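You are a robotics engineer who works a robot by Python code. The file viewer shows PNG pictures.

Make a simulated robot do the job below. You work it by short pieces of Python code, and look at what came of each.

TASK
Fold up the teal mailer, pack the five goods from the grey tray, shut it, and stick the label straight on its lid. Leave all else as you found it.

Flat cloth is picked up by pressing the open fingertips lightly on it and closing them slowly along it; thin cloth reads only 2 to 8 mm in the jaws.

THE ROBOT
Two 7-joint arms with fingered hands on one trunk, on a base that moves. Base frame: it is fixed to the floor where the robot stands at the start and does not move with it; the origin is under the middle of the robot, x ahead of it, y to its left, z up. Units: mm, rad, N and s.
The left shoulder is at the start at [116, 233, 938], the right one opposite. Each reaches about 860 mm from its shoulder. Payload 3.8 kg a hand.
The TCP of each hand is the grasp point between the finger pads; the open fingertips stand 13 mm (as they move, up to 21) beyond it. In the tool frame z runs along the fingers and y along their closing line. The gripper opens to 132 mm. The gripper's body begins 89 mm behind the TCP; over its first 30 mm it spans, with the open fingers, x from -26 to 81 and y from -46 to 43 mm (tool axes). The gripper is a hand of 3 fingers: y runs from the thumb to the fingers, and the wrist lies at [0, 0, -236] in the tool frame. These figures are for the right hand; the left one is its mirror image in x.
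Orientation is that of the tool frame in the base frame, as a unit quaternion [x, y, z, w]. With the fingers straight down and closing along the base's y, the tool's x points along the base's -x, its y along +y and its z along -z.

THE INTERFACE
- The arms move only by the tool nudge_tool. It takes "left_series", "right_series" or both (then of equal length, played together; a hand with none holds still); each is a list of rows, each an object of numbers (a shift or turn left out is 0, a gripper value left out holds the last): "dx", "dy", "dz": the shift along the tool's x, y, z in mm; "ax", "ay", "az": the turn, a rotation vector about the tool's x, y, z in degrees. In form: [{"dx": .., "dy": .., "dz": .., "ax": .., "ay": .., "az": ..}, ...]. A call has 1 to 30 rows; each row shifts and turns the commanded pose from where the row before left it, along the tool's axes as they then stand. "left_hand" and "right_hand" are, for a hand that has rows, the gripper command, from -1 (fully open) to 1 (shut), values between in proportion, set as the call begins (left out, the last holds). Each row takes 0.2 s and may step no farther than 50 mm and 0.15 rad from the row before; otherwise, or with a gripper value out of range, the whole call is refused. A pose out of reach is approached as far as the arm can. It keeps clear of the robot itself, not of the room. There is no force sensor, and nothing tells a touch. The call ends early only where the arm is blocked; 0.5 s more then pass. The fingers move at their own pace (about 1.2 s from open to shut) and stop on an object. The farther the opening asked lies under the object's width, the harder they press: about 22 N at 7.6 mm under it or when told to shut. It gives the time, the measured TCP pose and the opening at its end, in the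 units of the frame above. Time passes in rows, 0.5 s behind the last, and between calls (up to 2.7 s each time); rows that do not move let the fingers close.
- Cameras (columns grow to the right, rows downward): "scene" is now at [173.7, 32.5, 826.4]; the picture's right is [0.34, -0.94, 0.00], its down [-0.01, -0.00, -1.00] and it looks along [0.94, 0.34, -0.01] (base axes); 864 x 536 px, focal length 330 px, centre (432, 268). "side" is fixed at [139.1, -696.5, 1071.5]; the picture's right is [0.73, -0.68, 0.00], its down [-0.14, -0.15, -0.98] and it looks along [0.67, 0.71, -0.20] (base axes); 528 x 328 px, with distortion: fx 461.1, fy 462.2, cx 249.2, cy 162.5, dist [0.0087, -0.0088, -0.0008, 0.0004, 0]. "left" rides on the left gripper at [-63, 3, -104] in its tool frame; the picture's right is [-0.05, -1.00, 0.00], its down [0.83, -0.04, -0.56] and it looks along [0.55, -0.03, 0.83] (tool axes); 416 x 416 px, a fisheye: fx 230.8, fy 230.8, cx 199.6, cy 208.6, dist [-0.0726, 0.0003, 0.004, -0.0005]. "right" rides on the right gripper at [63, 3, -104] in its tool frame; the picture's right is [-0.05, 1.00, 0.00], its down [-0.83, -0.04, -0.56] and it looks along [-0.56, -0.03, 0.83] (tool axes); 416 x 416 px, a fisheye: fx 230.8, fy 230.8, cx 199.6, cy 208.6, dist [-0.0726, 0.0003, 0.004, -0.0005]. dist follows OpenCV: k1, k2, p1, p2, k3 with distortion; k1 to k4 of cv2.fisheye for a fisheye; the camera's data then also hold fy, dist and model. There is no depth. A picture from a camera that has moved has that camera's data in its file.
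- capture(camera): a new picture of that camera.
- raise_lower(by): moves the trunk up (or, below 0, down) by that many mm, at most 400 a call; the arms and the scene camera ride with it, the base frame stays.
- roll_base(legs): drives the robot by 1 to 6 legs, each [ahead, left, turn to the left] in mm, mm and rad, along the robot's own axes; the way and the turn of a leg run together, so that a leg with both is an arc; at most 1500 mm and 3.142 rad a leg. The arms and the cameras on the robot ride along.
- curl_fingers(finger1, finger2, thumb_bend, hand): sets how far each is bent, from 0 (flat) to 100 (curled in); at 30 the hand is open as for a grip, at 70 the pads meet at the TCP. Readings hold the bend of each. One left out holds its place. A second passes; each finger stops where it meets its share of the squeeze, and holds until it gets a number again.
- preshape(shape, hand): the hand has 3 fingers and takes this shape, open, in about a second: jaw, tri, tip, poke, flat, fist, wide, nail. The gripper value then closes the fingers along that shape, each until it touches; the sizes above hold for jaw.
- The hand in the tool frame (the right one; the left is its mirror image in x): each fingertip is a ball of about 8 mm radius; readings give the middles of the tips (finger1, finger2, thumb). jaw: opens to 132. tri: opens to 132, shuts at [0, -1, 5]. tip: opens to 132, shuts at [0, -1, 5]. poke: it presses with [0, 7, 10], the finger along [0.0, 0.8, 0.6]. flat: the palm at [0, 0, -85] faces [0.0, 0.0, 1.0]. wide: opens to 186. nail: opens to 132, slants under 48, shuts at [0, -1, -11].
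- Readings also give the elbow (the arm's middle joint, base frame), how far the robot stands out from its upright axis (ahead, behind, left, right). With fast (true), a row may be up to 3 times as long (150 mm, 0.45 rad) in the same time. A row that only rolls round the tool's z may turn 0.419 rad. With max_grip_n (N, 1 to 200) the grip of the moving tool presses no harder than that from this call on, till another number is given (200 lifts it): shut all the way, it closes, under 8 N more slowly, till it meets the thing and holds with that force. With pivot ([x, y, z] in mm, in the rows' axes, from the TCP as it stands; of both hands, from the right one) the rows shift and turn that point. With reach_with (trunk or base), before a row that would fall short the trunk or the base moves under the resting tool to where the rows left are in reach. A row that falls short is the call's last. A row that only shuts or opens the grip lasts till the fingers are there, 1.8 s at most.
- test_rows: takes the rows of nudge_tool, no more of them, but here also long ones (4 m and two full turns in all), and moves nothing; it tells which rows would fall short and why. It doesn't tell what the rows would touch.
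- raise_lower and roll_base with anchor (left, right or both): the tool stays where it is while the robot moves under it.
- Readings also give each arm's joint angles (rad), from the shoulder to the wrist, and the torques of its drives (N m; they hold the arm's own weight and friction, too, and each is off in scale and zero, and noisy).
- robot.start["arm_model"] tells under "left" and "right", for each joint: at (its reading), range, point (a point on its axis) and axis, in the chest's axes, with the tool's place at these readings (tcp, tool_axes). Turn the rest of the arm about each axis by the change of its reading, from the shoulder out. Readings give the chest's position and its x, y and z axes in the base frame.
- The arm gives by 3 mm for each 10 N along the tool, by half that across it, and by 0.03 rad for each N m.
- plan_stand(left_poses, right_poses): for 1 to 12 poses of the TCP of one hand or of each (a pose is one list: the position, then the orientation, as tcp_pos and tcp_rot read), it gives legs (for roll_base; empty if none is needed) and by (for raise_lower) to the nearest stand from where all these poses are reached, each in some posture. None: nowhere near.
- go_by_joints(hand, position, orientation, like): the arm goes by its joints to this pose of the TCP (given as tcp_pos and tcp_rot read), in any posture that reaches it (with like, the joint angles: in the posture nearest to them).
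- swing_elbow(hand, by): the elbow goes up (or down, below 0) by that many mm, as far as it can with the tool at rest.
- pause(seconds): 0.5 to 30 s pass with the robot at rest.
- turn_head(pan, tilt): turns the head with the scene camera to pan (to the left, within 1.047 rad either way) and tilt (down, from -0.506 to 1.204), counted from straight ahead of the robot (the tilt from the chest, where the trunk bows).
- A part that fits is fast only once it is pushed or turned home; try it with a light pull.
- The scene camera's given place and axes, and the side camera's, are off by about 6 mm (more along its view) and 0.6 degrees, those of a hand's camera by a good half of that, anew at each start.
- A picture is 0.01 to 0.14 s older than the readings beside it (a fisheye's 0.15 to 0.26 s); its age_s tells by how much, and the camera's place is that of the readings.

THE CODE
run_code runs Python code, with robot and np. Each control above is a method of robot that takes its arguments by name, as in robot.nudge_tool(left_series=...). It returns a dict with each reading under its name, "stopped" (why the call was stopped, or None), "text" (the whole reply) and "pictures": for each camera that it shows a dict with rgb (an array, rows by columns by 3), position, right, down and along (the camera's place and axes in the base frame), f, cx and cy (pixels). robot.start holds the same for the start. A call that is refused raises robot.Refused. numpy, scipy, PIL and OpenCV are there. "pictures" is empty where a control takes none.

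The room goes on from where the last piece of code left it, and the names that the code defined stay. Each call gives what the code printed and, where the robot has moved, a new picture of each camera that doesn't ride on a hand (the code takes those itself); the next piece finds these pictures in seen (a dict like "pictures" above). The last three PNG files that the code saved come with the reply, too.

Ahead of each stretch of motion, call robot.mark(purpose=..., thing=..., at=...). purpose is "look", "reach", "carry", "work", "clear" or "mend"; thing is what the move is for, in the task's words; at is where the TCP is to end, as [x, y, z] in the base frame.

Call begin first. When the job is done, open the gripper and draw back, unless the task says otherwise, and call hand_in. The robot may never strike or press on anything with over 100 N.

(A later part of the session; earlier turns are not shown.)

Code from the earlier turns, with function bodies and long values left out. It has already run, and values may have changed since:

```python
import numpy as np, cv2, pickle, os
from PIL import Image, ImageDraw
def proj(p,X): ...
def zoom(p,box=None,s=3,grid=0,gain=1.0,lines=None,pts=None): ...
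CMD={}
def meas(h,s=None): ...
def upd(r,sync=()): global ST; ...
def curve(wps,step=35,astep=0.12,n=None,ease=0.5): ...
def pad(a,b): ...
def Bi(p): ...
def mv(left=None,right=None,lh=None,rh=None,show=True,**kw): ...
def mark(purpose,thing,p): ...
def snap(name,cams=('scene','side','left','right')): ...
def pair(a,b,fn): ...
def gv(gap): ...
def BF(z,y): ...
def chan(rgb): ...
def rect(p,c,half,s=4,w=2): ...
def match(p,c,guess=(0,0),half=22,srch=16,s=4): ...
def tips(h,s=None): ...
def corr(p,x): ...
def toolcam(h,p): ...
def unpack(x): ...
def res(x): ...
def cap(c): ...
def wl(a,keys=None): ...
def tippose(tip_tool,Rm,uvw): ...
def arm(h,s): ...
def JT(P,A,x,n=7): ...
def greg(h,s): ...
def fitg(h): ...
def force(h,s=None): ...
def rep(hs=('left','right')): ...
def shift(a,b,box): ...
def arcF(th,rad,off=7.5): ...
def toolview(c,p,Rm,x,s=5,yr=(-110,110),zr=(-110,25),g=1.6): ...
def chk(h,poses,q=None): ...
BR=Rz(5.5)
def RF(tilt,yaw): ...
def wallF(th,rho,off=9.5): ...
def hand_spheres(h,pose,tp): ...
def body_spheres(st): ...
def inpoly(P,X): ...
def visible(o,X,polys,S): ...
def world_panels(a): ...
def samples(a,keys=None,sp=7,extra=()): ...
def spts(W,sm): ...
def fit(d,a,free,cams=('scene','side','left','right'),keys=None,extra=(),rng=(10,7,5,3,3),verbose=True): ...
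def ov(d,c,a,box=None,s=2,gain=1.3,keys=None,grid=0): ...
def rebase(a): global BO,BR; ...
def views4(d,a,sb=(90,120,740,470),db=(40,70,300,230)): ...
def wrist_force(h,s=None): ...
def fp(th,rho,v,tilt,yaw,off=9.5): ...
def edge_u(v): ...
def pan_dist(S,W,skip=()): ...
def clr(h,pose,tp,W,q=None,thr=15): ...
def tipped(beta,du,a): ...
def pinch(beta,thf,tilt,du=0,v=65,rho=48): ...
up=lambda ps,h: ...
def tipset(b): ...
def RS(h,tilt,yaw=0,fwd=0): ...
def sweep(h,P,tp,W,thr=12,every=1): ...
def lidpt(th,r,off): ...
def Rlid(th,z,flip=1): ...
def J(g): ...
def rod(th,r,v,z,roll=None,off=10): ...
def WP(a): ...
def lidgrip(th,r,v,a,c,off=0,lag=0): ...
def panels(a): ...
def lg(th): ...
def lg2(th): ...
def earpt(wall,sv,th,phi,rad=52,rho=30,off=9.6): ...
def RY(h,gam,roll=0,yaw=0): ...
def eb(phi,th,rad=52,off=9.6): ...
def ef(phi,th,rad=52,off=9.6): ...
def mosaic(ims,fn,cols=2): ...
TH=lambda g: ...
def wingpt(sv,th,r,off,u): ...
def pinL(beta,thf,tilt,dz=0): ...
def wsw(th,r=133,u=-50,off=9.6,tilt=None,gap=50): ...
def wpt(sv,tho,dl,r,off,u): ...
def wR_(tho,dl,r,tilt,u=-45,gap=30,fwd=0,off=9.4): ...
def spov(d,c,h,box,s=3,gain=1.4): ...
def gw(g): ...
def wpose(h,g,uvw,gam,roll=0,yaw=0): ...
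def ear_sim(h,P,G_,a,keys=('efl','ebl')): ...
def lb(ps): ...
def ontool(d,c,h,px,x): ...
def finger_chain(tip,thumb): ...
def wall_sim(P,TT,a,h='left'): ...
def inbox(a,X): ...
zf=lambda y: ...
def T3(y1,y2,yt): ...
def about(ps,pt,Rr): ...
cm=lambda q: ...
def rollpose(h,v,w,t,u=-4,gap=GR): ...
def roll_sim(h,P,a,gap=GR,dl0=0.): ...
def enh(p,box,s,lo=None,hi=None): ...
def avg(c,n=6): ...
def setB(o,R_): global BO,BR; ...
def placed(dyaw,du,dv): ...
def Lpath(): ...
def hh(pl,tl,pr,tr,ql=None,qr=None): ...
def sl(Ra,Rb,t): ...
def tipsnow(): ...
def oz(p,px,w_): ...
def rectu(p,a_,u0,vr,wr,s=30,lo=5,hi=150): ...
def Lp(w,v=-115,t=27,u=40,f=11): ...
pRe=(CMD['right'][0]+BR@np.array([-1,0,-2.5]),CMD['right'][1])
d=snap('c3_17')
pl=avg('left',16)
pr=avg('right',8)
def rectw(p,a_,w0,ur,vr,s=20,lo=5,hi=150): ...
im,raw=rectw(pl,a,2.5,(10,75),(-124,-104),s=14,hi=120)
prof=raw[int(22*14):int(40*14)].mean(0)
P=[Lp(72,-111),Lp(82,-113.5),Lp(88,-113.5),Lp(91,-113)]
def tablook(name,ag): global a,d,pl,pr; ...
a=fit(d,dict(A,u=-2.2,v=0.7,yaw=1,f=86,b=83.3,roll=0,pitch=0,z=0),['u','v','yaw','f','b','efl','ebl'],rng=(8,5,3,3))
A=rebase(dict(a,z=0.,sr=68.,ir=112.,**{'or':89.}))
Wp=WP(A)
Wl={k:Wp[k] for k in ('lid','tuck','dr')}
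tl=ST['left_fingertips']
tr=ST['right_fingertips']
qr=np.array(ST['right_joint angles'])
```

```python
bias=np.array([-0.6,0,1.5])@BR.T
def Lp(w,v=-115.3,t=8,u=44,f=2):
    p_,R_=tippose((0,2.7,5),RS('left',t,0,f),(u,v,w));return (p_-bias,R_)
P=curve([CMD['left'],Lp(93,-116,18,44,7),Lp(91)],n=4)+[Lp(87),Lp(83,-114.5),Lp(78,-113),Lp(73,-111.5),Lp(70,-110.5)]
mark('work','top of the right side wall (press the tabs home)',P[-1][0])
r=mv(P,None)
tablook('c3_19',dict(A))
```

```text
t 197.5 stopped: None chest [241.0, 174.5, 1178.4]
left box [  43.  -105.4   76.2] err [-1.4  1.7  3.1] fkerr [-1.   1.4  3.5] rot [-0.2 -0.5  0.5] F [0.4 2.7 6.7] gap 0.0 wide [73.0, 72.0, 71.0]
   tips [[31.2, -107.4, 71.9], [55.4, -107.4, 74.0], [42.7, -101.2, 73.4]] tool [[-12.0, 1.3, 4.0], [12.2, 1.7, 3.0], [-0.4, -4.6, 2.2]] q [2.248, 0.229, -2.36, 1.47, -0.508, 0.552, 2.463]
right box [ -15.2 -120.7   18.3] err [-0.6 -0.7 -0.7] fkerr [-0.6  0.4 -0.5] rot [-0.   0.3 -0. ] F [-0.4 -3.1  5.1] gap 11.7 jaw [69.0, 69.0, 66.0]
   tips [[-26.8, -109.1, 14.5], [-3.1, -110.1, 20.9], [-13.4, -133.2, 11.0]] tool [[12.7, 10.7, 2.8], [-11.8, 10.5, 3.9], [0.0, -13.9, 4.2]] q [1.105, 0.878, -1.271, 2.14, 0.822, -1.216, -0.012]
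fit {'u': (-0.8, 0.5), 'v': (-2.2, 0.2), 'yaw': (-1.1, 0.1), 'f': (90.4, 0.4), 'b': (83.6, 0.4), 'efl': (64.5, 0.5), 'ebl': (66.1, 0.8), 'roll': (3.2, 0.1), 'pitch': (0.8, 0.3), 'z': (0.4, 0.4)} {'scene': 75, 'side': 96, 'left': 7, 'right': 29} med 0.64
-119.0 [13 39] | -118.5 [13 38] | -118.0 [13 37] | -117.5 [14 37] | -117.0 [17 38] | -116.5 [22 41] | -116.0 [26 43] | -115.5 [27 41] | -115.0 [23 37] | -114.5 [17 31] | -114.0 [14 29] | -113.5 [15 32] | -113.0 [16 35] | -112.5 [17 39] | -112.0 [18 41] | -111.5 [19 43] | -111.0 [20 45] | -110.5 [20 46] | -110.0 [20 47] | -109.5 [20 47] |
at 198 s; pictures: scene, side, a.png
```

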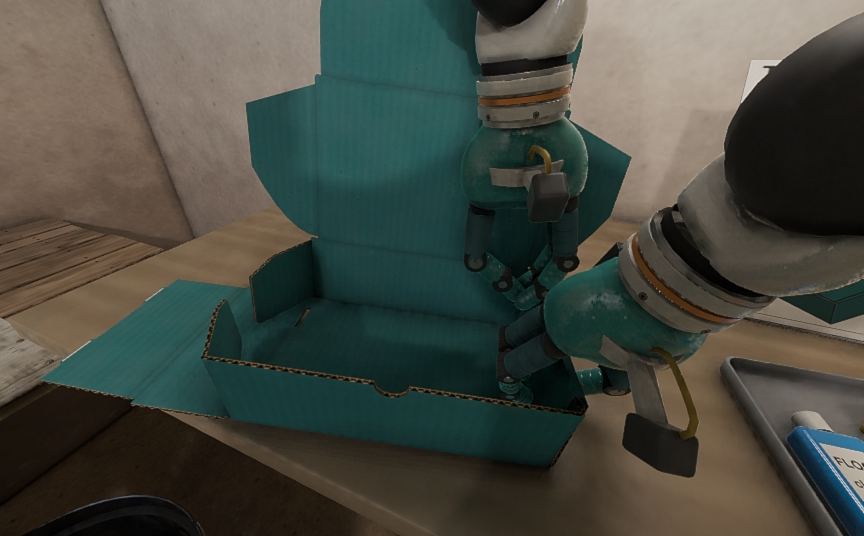

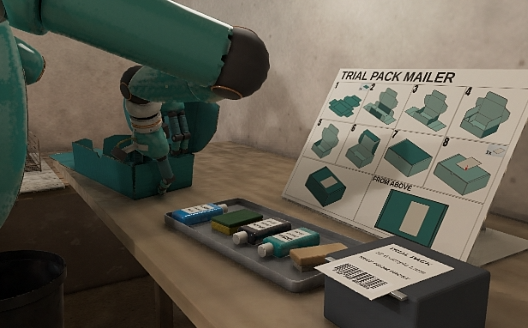

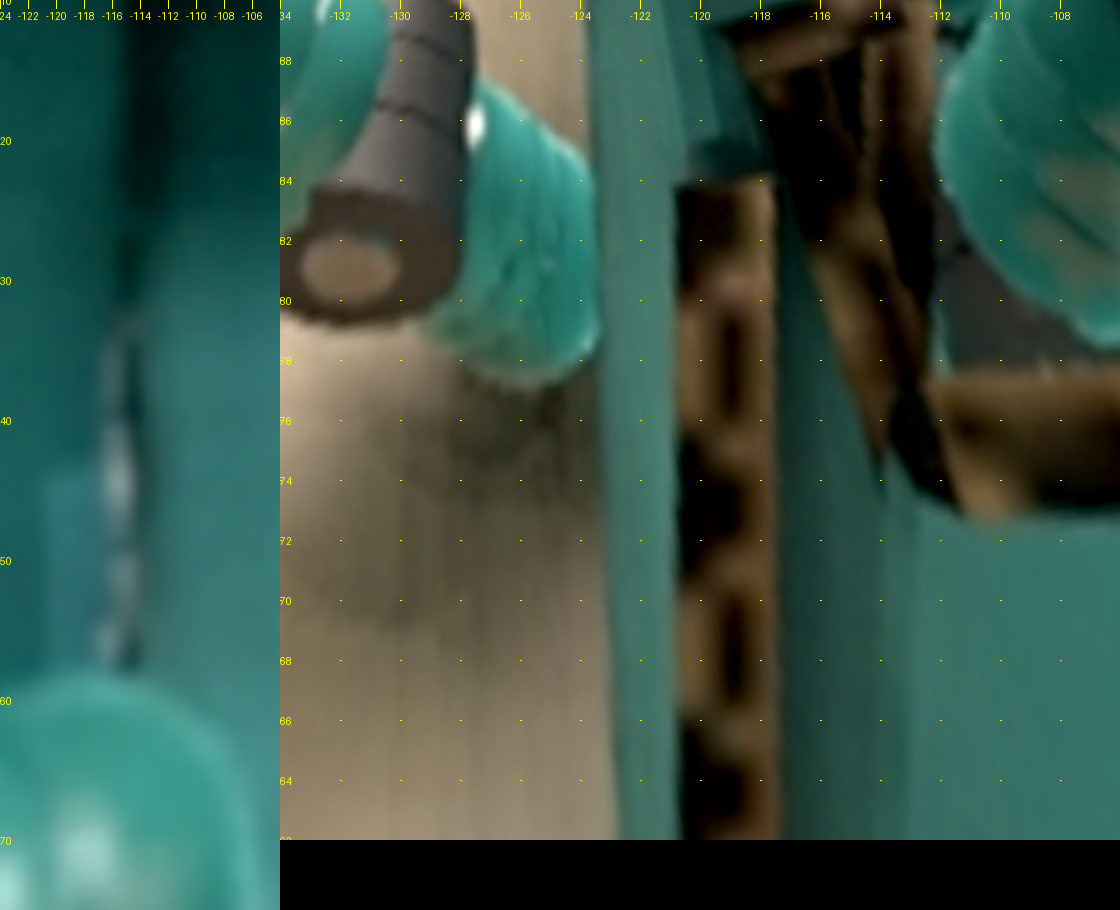

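```python
bias=np.array([-1,1,2.])@BR.T
def Lp(w,v=-117,t=22,u=44,f=3):
    p_,R_=tippose((0,2,4.3),RS('left',t,0,f),(u,v,w));return (p_-bias,R_)
P=curve([CMD['left'],Lp(84,-104,12),Lp(94,-109,18),Lp(93,-117)],n=6)
pRo=(CMD['right'][0]+BR@np.array([0,2.5,0.5]),CMD['right'][1])
mark('mend','top of the right side wall (fingertips slipped off)',P[-1][0])
r=mv(P,[CMD['right']]*3+[pRo]*3,rh=gv(14),max_grip_n=200)
tablook('c3_20',dict(A))
zoom(pl,(150,40,290,230),5,gain=1.6).save('b.png')
```

```text
t 199.2 stopped: None chest [241.2, 174.2, 1178.4]
left box [  44.2 -115.1   95.3] err [-0.7 -0.5  1.1] fkerr [-0.5 -0.1  1.4] rot [ 0.1 -0.8  0.5] F [-0.1 -0.3 -0.6] gap 0.0 wide [73.0, 73.0, 73.0]
   tips [[32.4, -117.8, 91.3], [55.9, -116.9, 92.4], [44.8, -114.7, 93.8]] tool [[-12.0, 1.3, 4.0], [11.5, 0.4, 4.1], [0.5, -0.9, 1.3]] q [2.194, 0.414, -2.279, 1.609, -0.522, 0.36, 2.354]
right box [ -15.6 -117.6   18. ] err [-1.  -0.  -1.5] fkerr [-0.9 -1.1 -0.8] rot [-0.1  0.1 -0.1] F [-0.5 -2.8  4.7] gap 14.4 jaw [68.0, 68.0, 66.0]
   tips [[-27.1, -104.4, 14.6], [-2.4, -105.2, 20.4], [-14.1, -130.6, 11.2]] tool [[12.6, 12.3, 2.7], [-12.7, 12.1, 4.9], [0.1, -14.3, 3.6]] q [1.108, 0.871, -1.272, 2.14, 0.82, -1.227, -0.009]
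fit {'u': (4.8, 0.3), 'v': (-0.7, 0.2), 'yaw': (-1.3, 0.0), 'f': (87.0, 0.3), 'b': (83.7, 0.2), 'efl': (65.4, 0.3), 'ebl': (69.0, 0.5), 'roll': (0.5, 0.1), 'pitch': (-0.4, 0.1), 'z': (-1.9, 0.2)} {'scene': 201, 'side': 125, 'left': 12, 'right': 58} med 0.46
-119.0 [18 50] | -118.5 [18 50] | -118.0 [18 50] | -117.5 [18 50] | -117.0 [18 48] | -116.5 [18 47] | -116.0 [18 46] | -115.5 [21 47] | -115.0 [25 49] | -114.5 [29 52] | -114.0 [32 54] | -113.5 [31 52] | -113.0 [27 49] | -112.5 [24 47] | -112.0 [22 46] | -111.5 [22 47] | -111.0 [22 48] | -110.5 [22 48] | -110.0 [22 48] | -109.5 [22 49] |
at 199 s; pictures: scene, side, a.png, b.png
```

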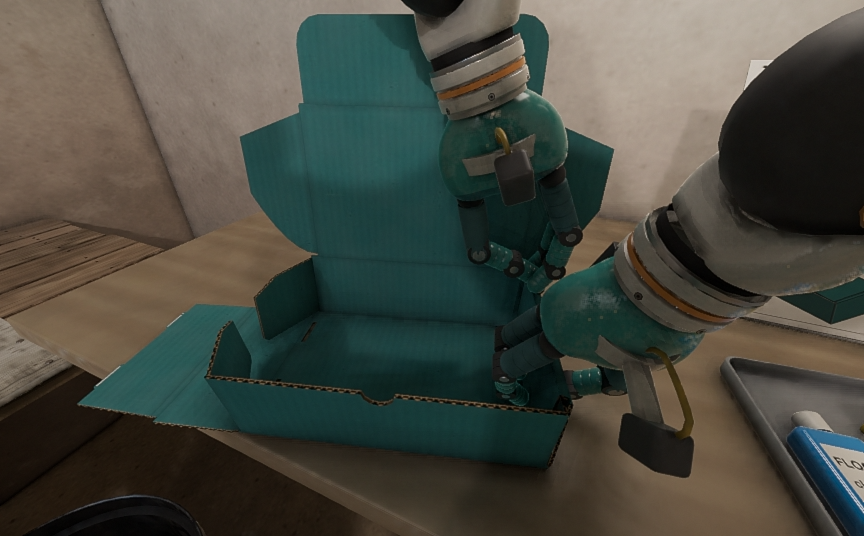

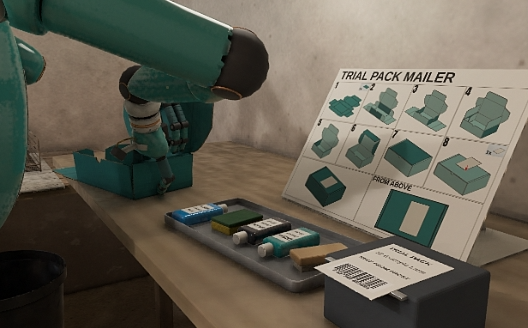

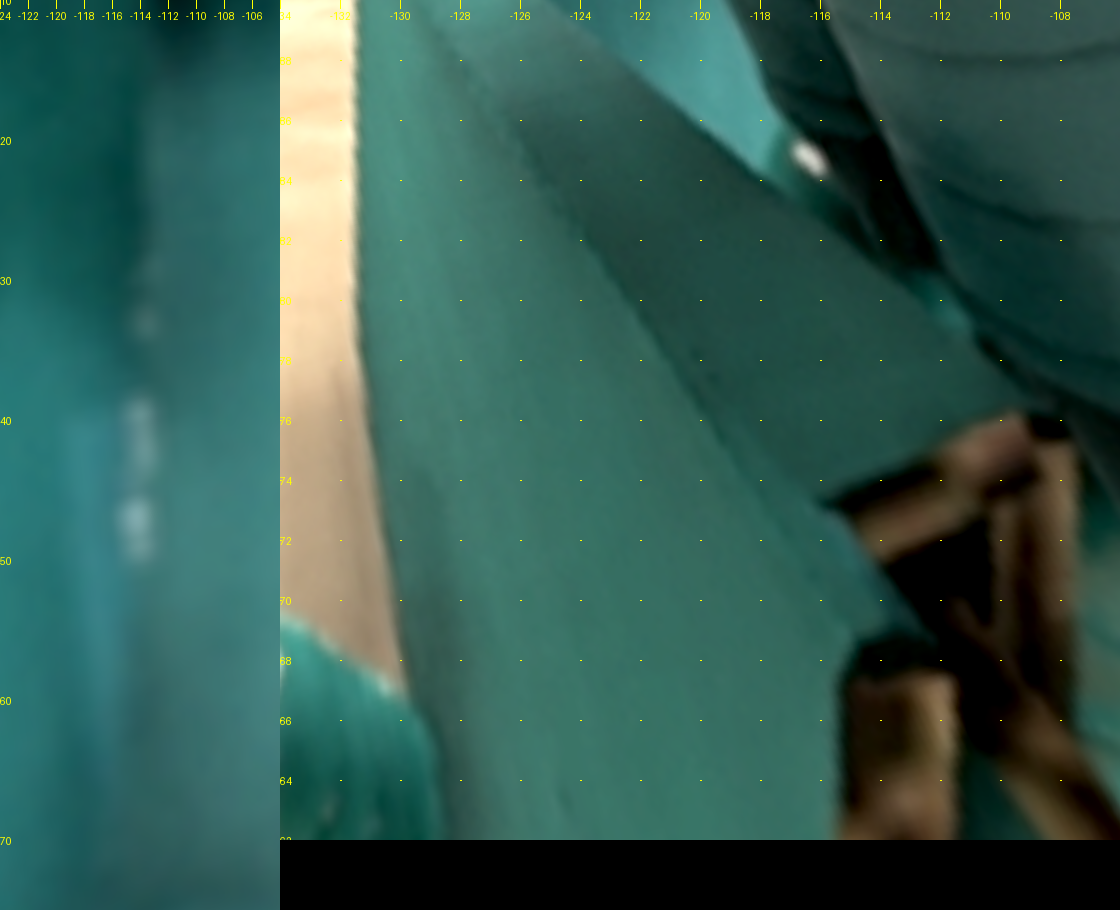

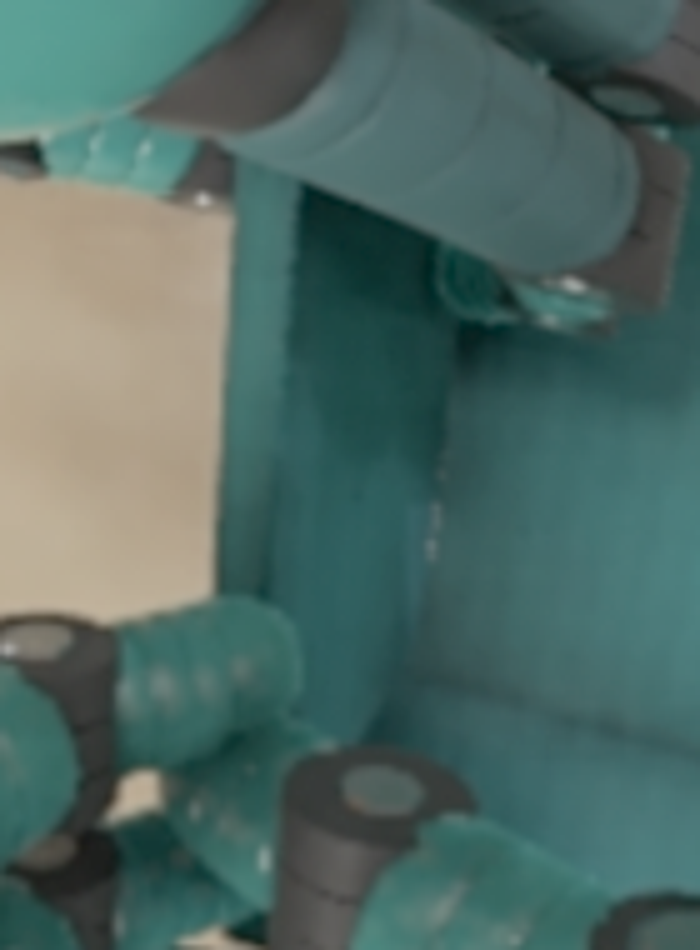

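```python
A=rebase(dict(a,z=0.,roll=0.,pitch=0.))
for nm_,px,w_ in [('in',(300,200),78.5),('in',(285,400),78.5),('in',(270,585),78.5),('out',(233,220),76),('out',(216,585),76)]:
    print(nm_,oz(pl,(150+px[0]/5,40+px[1]/5),w_).round(1))
T=tips('left');print([Bi(x).round(1) for x in T],[((np.array(proj(pl,x)).ravel()-(150,40))*5).round() for x in T],Bi(np.array(pl['position'])).round())
print([Bi(x).round(1) for x in tips('right')])
```

```text
BO [665.19 261.69 800.2 ] yaw 3.9
in [ -16.8 -114.1   78.5]
in [   5.4 -114.2   78.5]
in [  27.3 -114.4   78.5]
out [ -13.6 -122.1   76. ]
out [  30.  -121.9   76. ]
[array([  30.2, -116.5,   91.3]), array([  53.7, -114.9,   92.4]), array([  42.5, -113. ,   93.8])] [array([206., 652.]), array([207., 840.]), array([222., 769.])] [-27. -76. 189.]
[array([ -29.6, -104.4,   14.6]), array([  -4.9, -104.6,   20.4]), array([ -16. , -130.2,   11.2])]
at 199 s; pictures: none, as the robot has not moved
```

```python
bias=meas('left')[0]-CMD['left'][0];print(BR.T@bias)
def Lp(w,v=-118,t=22,u=42,f=1):
    p_,R_=tippose((0,0.9,4),RS('left',t,0,f),(u,v,w));return (p_-bias,R_)
P=[Lp(90,-118),Lp(86,-118),Lp(82,-117),Lp(78.5,-115.5)]
mark('work','top of the right side wall (press the tabs home)',P[-1][0])
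r=mv(P,None)
tablook('c3_21',dict(A))
zoom(pl,(150,40,290,230),5,gain=1.6).save('b.png')
```

```text
[-0.64 -0.53  1.07]
t 200.4 stopped: None chest [239.9, 174.2, 1178.7]
left box [  42.2 -115.    88.7] err [-0.4 -2.4  7.9] fkerr [ 1.2 -2.9  9.6] rot [-0.5 -0.7  0.4] F [-1.8 -1.2 18.1] gap 0.0 wide [72.0, 72.0, 73.0]
   tips [[30.5, -117.9, 85.2], [53.7, -118.1, 85.0], [43.1, -112.9, 87.4]] tool [[-11.8, 1.4, 4.0], [11.4, 1.4, 4.9], [0.9, -2.5, 0.4]] q [2.135, 0.426, -2.236, 1.553, -0.517, 0.422, 2.302]
right box [ -18.  -117.2   18. ] err [-1.2 -0.  -1.5] fkerr [-0.5  0.   0.1] rot [-0.2  0.1 -0.1] F [ 1.6 -2.9  5.5] gap 13.3 jaw [69.0, 69.0, 66.0]
   tips [[-29.5, -106.0, 14.2], [-6.1, -105.3, 21.0], [-16.2, -130.2, 11.2]] tool [[12.4, 10.6, 2.8], [-12.0, 11.6, 3.8], [0.1, -14.3, 3.6]] q [1.108, 0.869, -1.272, 2.136, 0.82, -1.223, -0.01]
fit {'u': (-0.0, 0.3), 'v': (-0.2, 0.2), 'yaw': (-0.0, 0.1), 'f': (87.0, 0.3), 'b': (83.8, 0.2), 'efl': (65.4, 0.3), 'ebl': (69.0, 0.5), 'roll': (0.4, 0.1), 'pitch': (-0.4, 0.1), 'z': (-1.6, 0.3)} {'scene': 205, 'side': 124, 'left': 9, 'right': 58} med 0.48
-119.0 [18 50] | -118.5 [18 51] | -118.0 [19 51] | -117.5 [19 51] | -117.0 [19 50] | -116.5 [19 48] | -116.0 [19 47] | -115.5 [20 46] | -115.0 [23 47] | -114.5 [28 50] | -114.0 [31 52] | -113.5 [31 51] | -113.0 [27 48] | -112.5 [24 45] | -112.0 [22 44] | -111.5 [21 44] | -111.0 [21 45] | -110.5 [21 46] | -110.0 [22 47] | -109.5 [22 48] |
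at 200 s; pictures: scene, side, a.png, b.png
```

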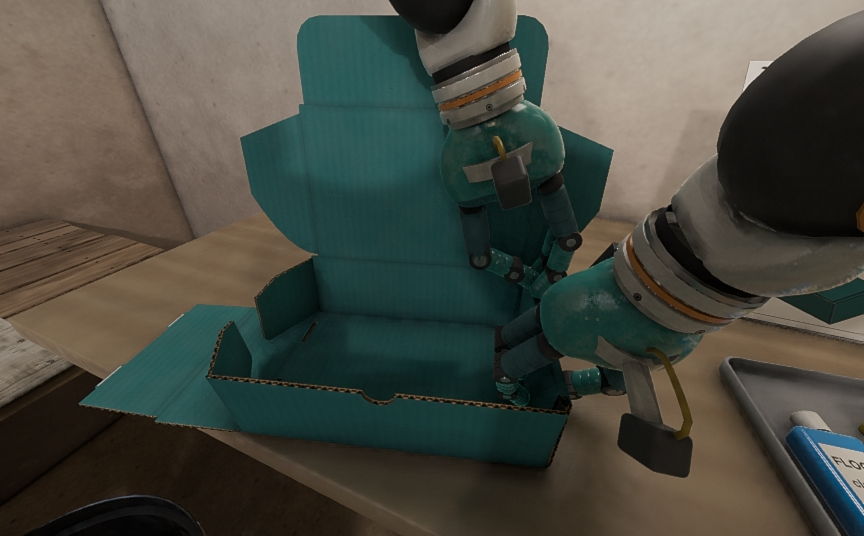

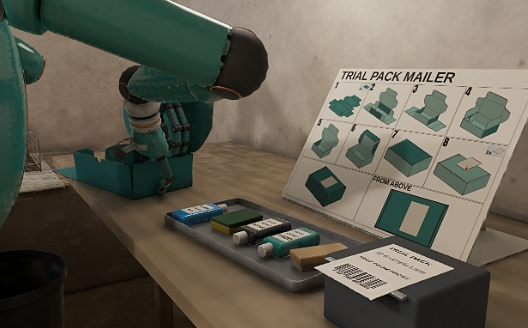

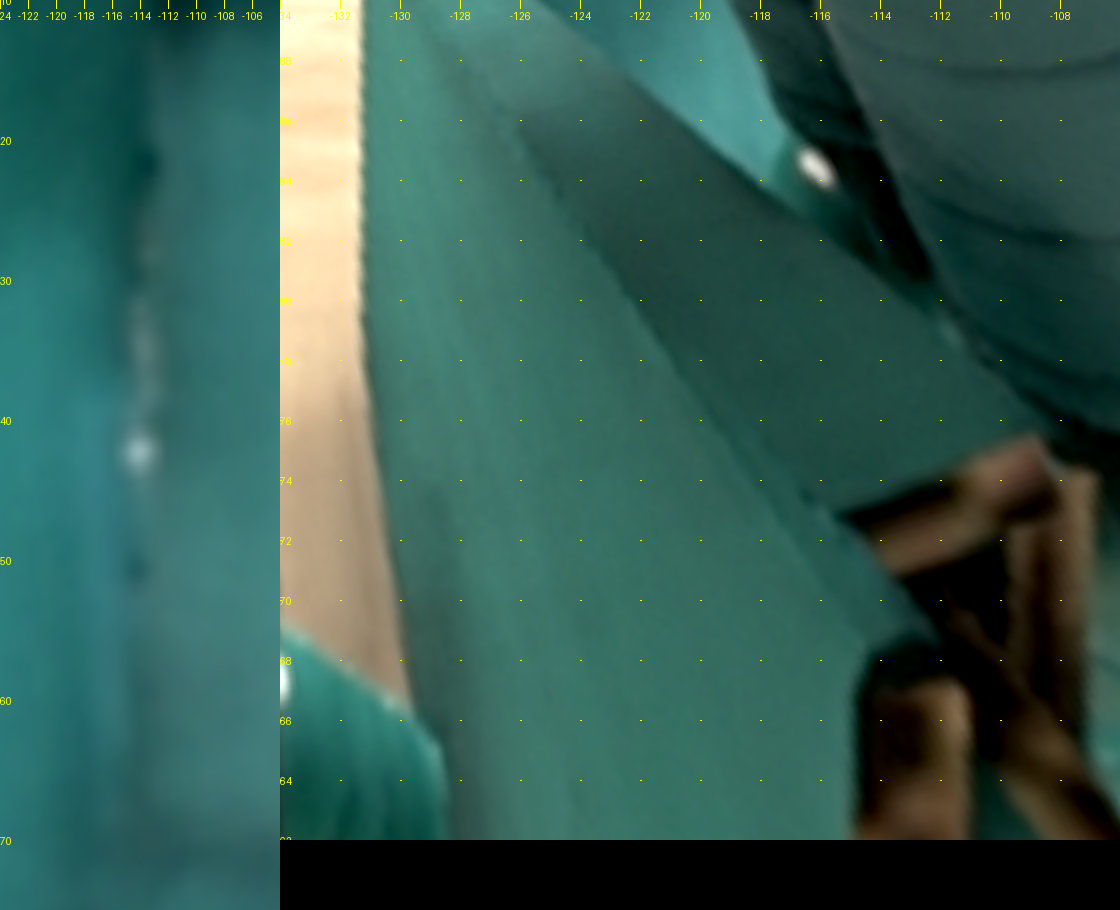

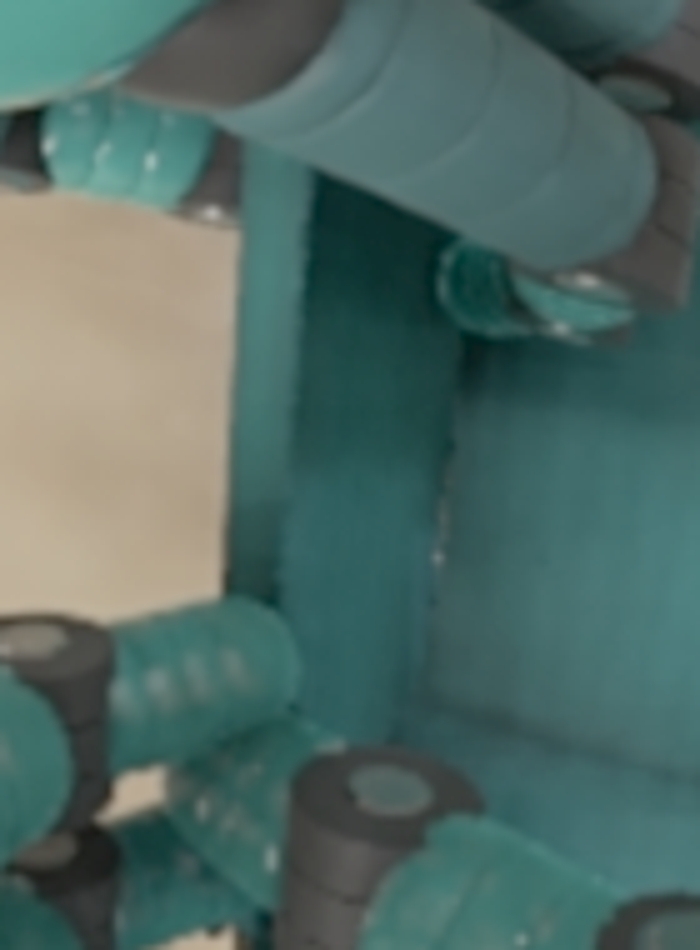

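```python
pRc=(CMD['right'][0]+BR@np.array([0,-1.5,0]),CMD['right'][1])
mark('work','right inner wall of the mailer (press it out against the ears)',pRc[0])
r=mv([Lp(76,-114.5)]*4,[pRc]*4,rh=1,max_grip_n=14)
tablook('c3_22',dict(A))
```

```text
t 201.6 stopped: None chest [240.4, 174.4, 1178.5]
left box [  43.7 -113.8   86.8] err [ 1.1 -2.2  8.5] fkerr [ 1.  -3.1  9.7] rot [-0.6 -0.8  0.4] F [-2.3 -1.5 19.1] gap 0.0 wide [72.0, 72.0, 74.0]
   tips [[31.7, -118.3, 83.1], [56.0, -118.3, 83.3], [43.3, -113.3, 86.3]] tool [[-12.1, 2.8, 4.8], [12.2, 2.7, 5.3], [-0.4, -0.7, 0.2]] q [2.133, 0.426, -2.238, 1.555, -0.518, 0.417, 2.3]
right box [ -17.2 -118.5   18.7] err [-0.4  0.2 -0.8] fkerr [-1.4 -0.1 -0.8] rot [ 0.1  0.2 -0.2] F [ 0.5 -0.3  1.9] gap 10.0 jaw [69.0, 69.0, 67.0]
   tips [[-27.7, -108.1, 13.8], [-4.6, -107.7, 21.1], [-16.3, -129.9, 12.6]] tool [[11.8, 9.4, 3.9], [-12.4, 10.4, 4.3], [0.7, -12.6, 3.0]] q [1.105, 0.876, -1.271, 2.14, 0.822, -1.218, -0.01]
fit {'u': (-0.1, 0.2), 'v': (0.4, 0.2), 'yaw': (-0.1, 0.0), 'f': (87.4, 0.3), 'b': (83.8, 0.2), 'efl': (65.3, 0.3), 'ebl': (69.0, 0.5), 'roll': (0.4, 0.1), 'pitch': (-0.5, 0.1), 'z': (-1.6, 0.2)} {'scene': 205, 'side': 129, 'left': 11, 'right': 58} med 0.44
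-119.0 [18 49] | -118.5 [19 50] | -118.0 [20 49] | -117.5 [21 49] | -117.0 [25 50] | -116.5 [29 52] | -116.0 [33 52] | -115.5 [33 50] | -115.0 [29 44] | -114.5 [24 40] | -114.0 [22 39] | -113.5 [22 41] | -113.0 [22 44] | -112.5 [23 46] | -112.0 [22 47] | -111.5 [22 47] | -111.0 [23 48] | -110.5 [23 49] | -110.0 [23 49] | -109.5 [23 50] |
at 202 s; pictures: scene, side, a.png
```

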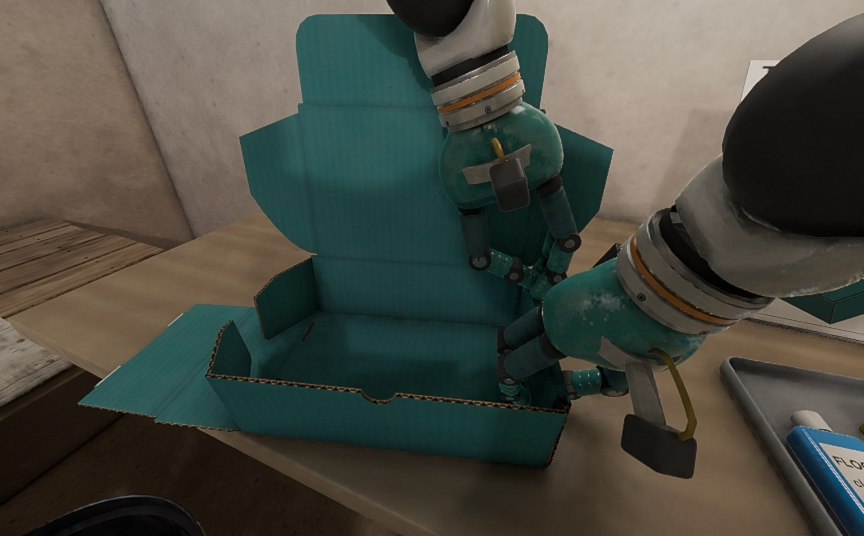

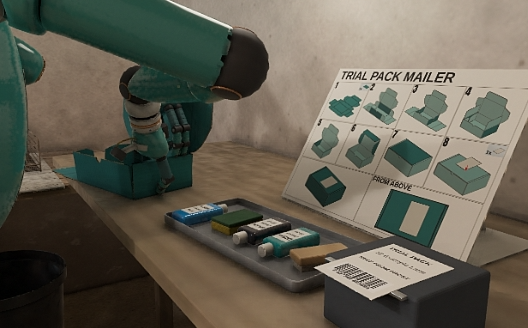

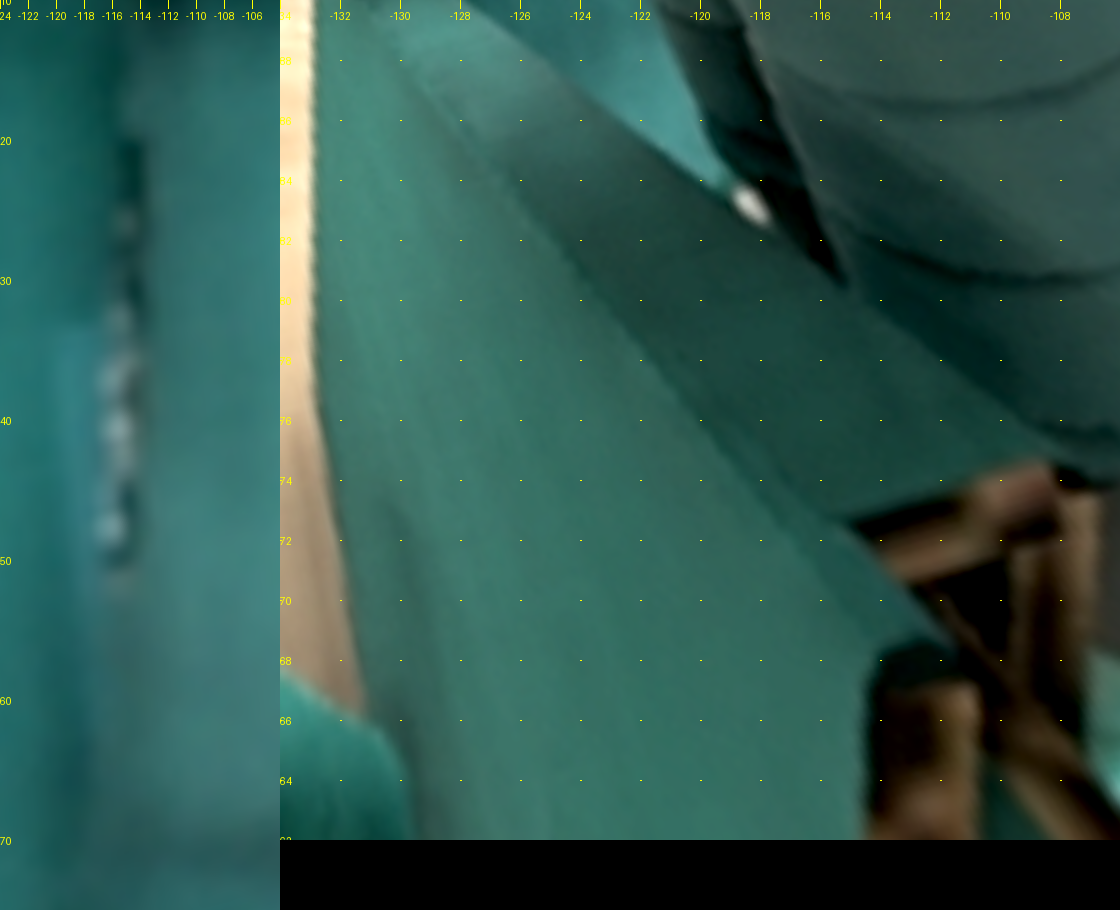

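```python
r=mv(None,[pRc],rh=1,max_grip_n=5,show=False)
P=[Lp(72,-112.5),Lp(68,-110.5),Lp(64,-108.5),Lp(62,-107.5)]
mark('work','top of the right side wall (press the tabs home)',P[-1][0])
r=mv(P,None,lh=1,max_grip_n=200)
tablook('c3_23',dict(A))
```

```text
t 203.3 stopped: None chest [239.1, 174.1, 1177.8]
left box [  43.  -112.5   85. ] err [ 0.4 -7.8 20.7] fkerr [ 1.2 -8.2 21.4] rot [-1.7 -1.   0.3] F [-6.6 -6.7 45.2] gap 0.0 wide [71.0, 71.0, 74.0]
   tips [[31.0, -118.9, 81.9], [54.3, -118.8, 81.1], [43.4, -112.9, 85.4]] tool [[-12.1, 4.7, 5.0], [11.2, 4.1, 6.5], [0.5, 0.6, -0.2]] q [2.114, 0.442, -2.232, 1.562, -0.52, 0.4, 2.281]
right box [ -17.6 -118.7   18.9] err [-0.8  0.1 -0.6] fkerr [-1.  -0.1 -1.4] rot [-0.1  0.1 -0.3] F [ 1.  -1.1  4. ] gap 9.4 jaw [69.0, 68.0, 67.0]
   tips [[-28.6, -106.4, 13.2], [-4.7, -107.0, 20.0], [-15.7, -130.4, 13.2]] tool [[12.5, 11.0, 4.9], [-12.3, 10.9, 5.8], [-0.4, -12.8, 2.9]] q [1.103, 0.874, -1.272, 2.136, 0.82, -1.216, -0.012]
fit {'u': (-0.3, 0.2), 'v': (0.2, 0.1), 'yaw': (-0.0, 0.0), 'f': (87.2, 0.3), 'b': (83.9, 0.2), 'efl': (65.4, 0.3), 'ebl': (69.1, 0.5), 'roll': (0.3, 0.1), 'pitch': (-0.5, 0.1), 'z': (-1.3, 0.2)} {'scene': 206, 'side': 130, 'left': 13, 'right': 59} med 0.47
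-119.0 [18 48] | -118.5 [19 48] | -118.0 [21 48] | -117.5 [24 49] | -117.0 [29 50] | -116.5 [31 49] | -116.0 [30 47] | -115.5 [25 42] | -115.0 [21 39] | -114.5 [21 40] | -114.0 [22 43] | -113.5 [23 46] | -113.0 [23 48] | -112.5 [23 49] | -112.0 [23 50] | -111.5 [24 50] | -111.0 [24 51] | -110.5 [24 51] | -110.0 [24 51] | -109.5 [24 51] |
at 203 s; pictures: scene, side, a.png
```

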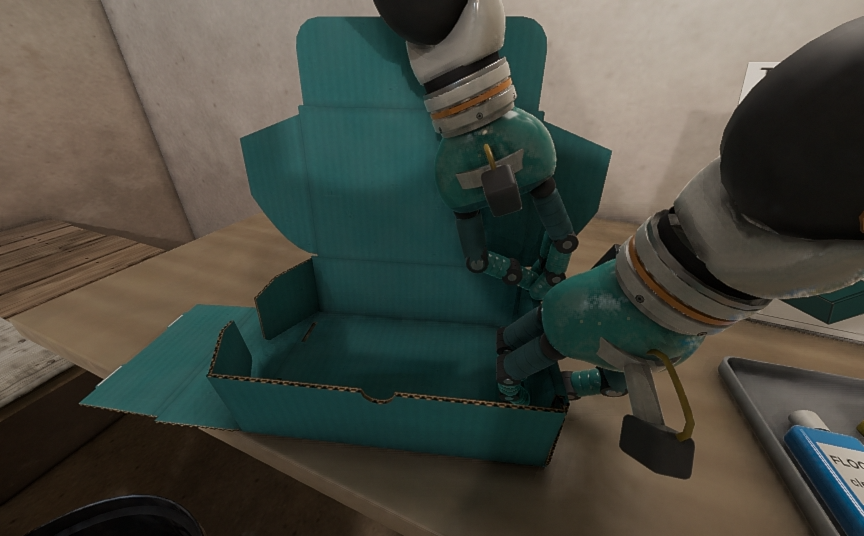

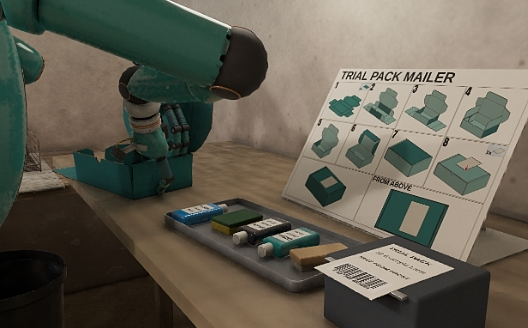

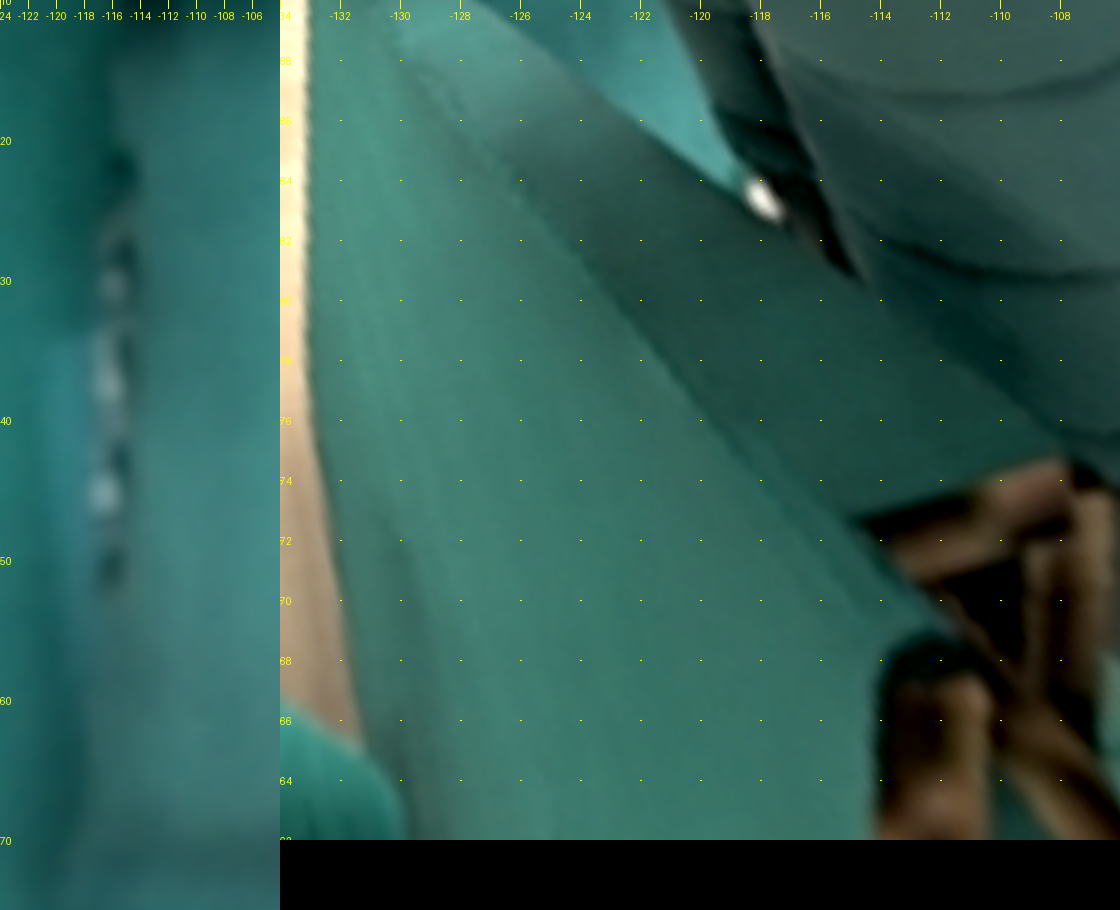

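```python
P=[Lp(69,-111),Lp(77,-115),Lp(85,-117.5),Lp(91,-117.5)]
mark('clear','top of the right side wall',P[-1][0])
r=mv(P,None)
tablook('c3_24',dict(A))
```

```text
t 204.6 stopped: None chest [241.6, 174.7, 1177.0]
left box [  40.9 -113.9   93.9] err [-1.6  0.7  0.6] fkerr [-1.6  1.5 -0.4] rot [ 0.  -0.7  0.4] F [ 0.2 -0.4 -0.7] gap 0.0 wide [72.0, 72.0, 73.0]
   tips [[28.9, -117.5, 90.7], [52.5, -117.5, 92.2], [40.7, -111.9, 92.8]] tool [[-12.2, 2.2, 3.9], [11.5, 2.6, 3.3], [-0.3, -2.3, 0.3]] q [2.161, 0.428, -2.246, 1.573, -0.508, 0.424, 2.307]
right box [ -17.2 -119.2   17.9] err [-0.4 -0.5 -1.6] fkerr [-0.3  0.1 -1.7] rot [-0.  0.  0.] F [-2.2 -2.2  2. ] gap 8.3 jaw [69.0, 68.0, 67.0]
   tips [[-28.3, -107.8, 11.8], [-4.4, -107.5, 19.0], [-14.3, -130.5, 11.3]] tool [[12.6, 10.2, 5.1], [-12.3, 10.9, 5.8], [-1.0, -12.7, 4.1]] q [1.108, 0.876, -1.271, 2.143, 0.819, -1.223, -0.009]
fit {'u': (0.2, 0.2), 'v': (0.1, 0.1), 'yaw': (0.3, 0.0), 'f': (87.1, 0.3), 'b': (83.8, 0.2), 'efl': (65.6, 0.3), 'ebl': (69.3, 0.5), 'roll': (0.2, 0.0), 'pitch': (-0.4, 0.1), 'z': (-0.7, 0.2)} {'scene': 201, 'side': 124, 'left': 12, 'right': 58} med 0.44
-119.0 [19 51] | -118.5 [20 52] | -118.0 [20 52] | -117.5 [21 52] | -117.0 [22 52] | -116.5 [25 52] | -116.0 [28 53] | -115.5 [30 52] | -115.0 [29 48] | -114.5 [26 43] | -114.0 [21 39] | -113.5 [20 38] | -113.0 [21 41] | -112.5 [22 44] | -112.0 [23 47] | -111.5 [23 48] | -111.0 [23 49] | -110.5 [23 50] | -110.0 [23 51] | -109.5 [23 51] |
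at 205 s; pictures: scene, side, a.png
```

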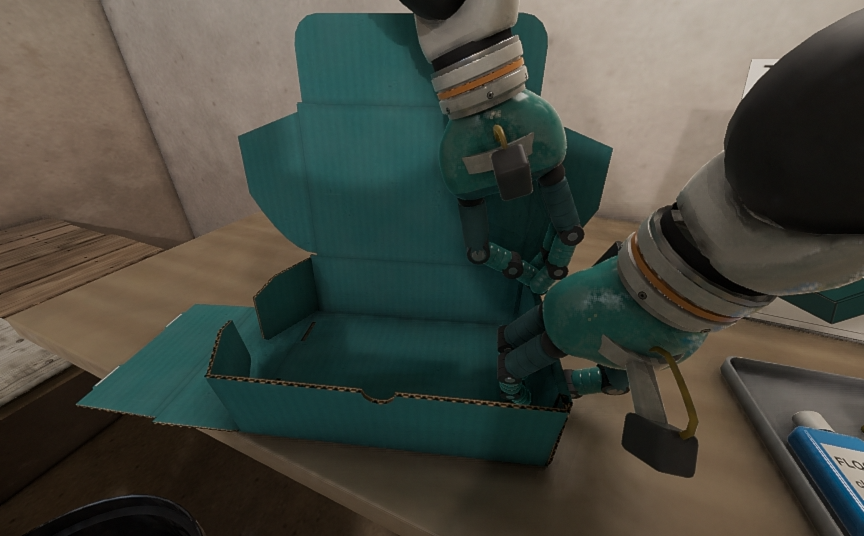

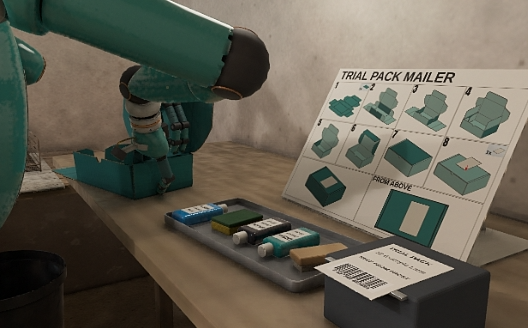

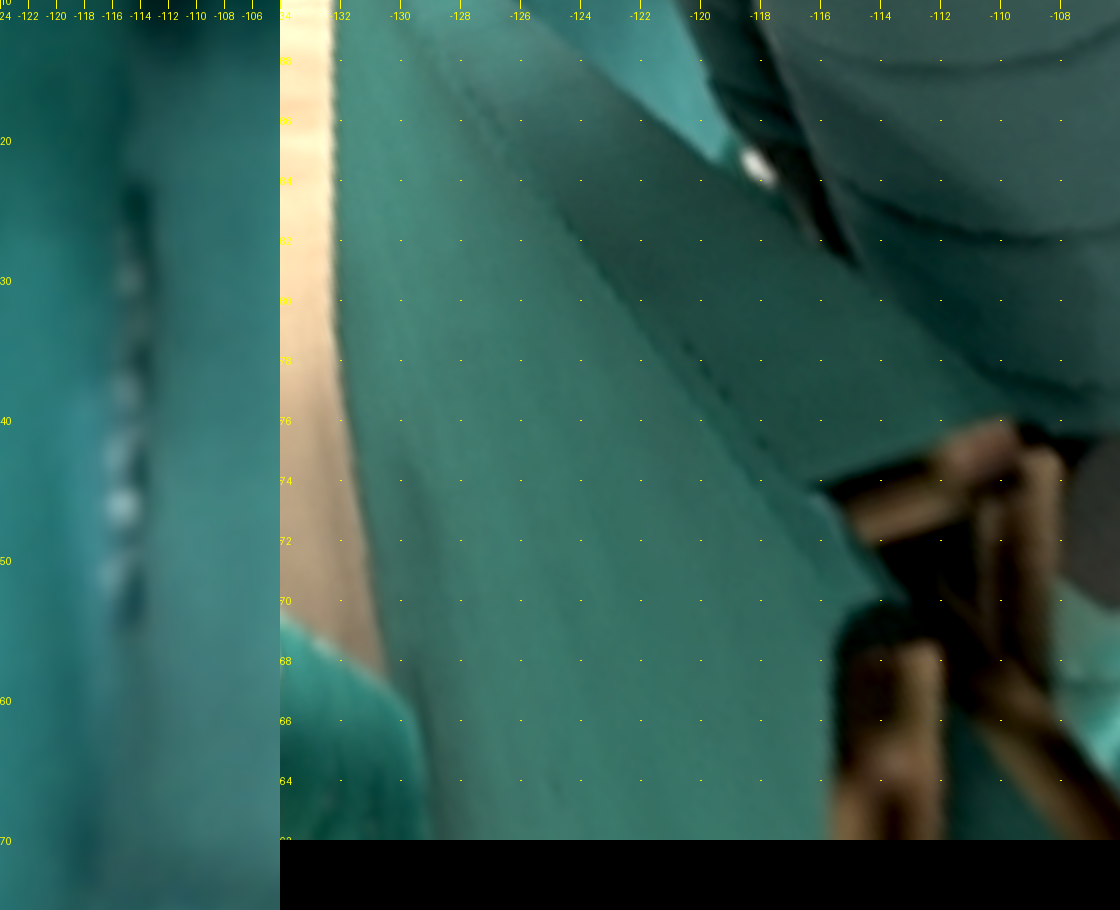

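```python
pRo=(CMD['right'][0]+BR@np.array([0,2.5,1.]),CMD['right'][1])
mark('clear','right side wall of the mailer',pRo[0])
r=mv(None,[pRo]*3,rh=gv(22),max_grip_n=200)
tablook('c3_25',dict(A))
zoom(pl,(150,40,290,230),5,gain=1.6).save('b.png')
```

```text
t 205.7 stopped: None chest [241.3, 174.7, 1177.2]
left box [  40.8 -114.    93.4] err [-1.7  0.6  0.1] fkerr [-1.6  1.  -0.5] rot [ 0.  -0.7  0.4] F [-0.1  0.2  0.5] gap 0.0 wide [73.0, 73.0, 74.0]
   tips [[28.5, -116.1, 89.5], [53.1, -116.5, 90.6], [40.5, -112.8, 92.2]] tool [[-12.5, 0.5, 4.0], [12.2, 1.2, 3.9], [-0.4, -1.6, 0.6]] q [2.157, 0.428, -2.244, 1.571, -0.508, 0.424, 2.306]
right box [ -18.  -116.1   19.4] err [-1.2  0.1 -1.1] fkerr [-0.8  0.1 -1.6] rot [-0.  0.  0.] F [-0.7 -0.   1.1] gap 23.6 jaw [64.0, 64.0, 62.0]
   tips [[-29.4, -96.5, 15.8], [-6.7, -97.1, 23.2], [-15.9, -135.1, 12.1]] tool [[12.4, 18.7, 4.8], [-11.5, 18.7, 4.7], [-0.2, -20.3, 2.6]] q [1.11, 0.869, -1.271, 2.142, 0.819, -1.227, -0.005]
fit {'u': (0.7, 0.3), 'v': (2.9, 0.2), 'yaw': (0.1, 0.0), 'f': (87.6, 0.3), 'b': (83.6, 0.2), 'efl': (65.7, 0.3), 'ebl': (69.6, 0.5), 'roll': (0.4, 0.1), 'pitch': (-0.5, 0.1), 'z': (-1.9, 0.2)} {'scene': 203, 'side': 126, 'left': 13, 'right': 64} med 0.5
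-119.0 [14 43] | -118.5 [14 42] | -118.0 [14 40] | -117.5 [13 38] | -117.0 [13 37] | -116.5 [14 36] | -116.0 [17 38] | -115.5 [21 41] | -115.0 [24 43] | -114.5 [24 44] | -114.0 [23 44] | -113.5 [22 43] | -113.0 [20 43] | -112.5 [20 43] | -112.0 [20 44] | -111.5 [20 45] | -111.0 [20 46] | -110.5 [21 46] | -110.0 [21 47] | -109.5 [22 48] |
at 206 s; pictures: scene, side, a.png, b.png
```

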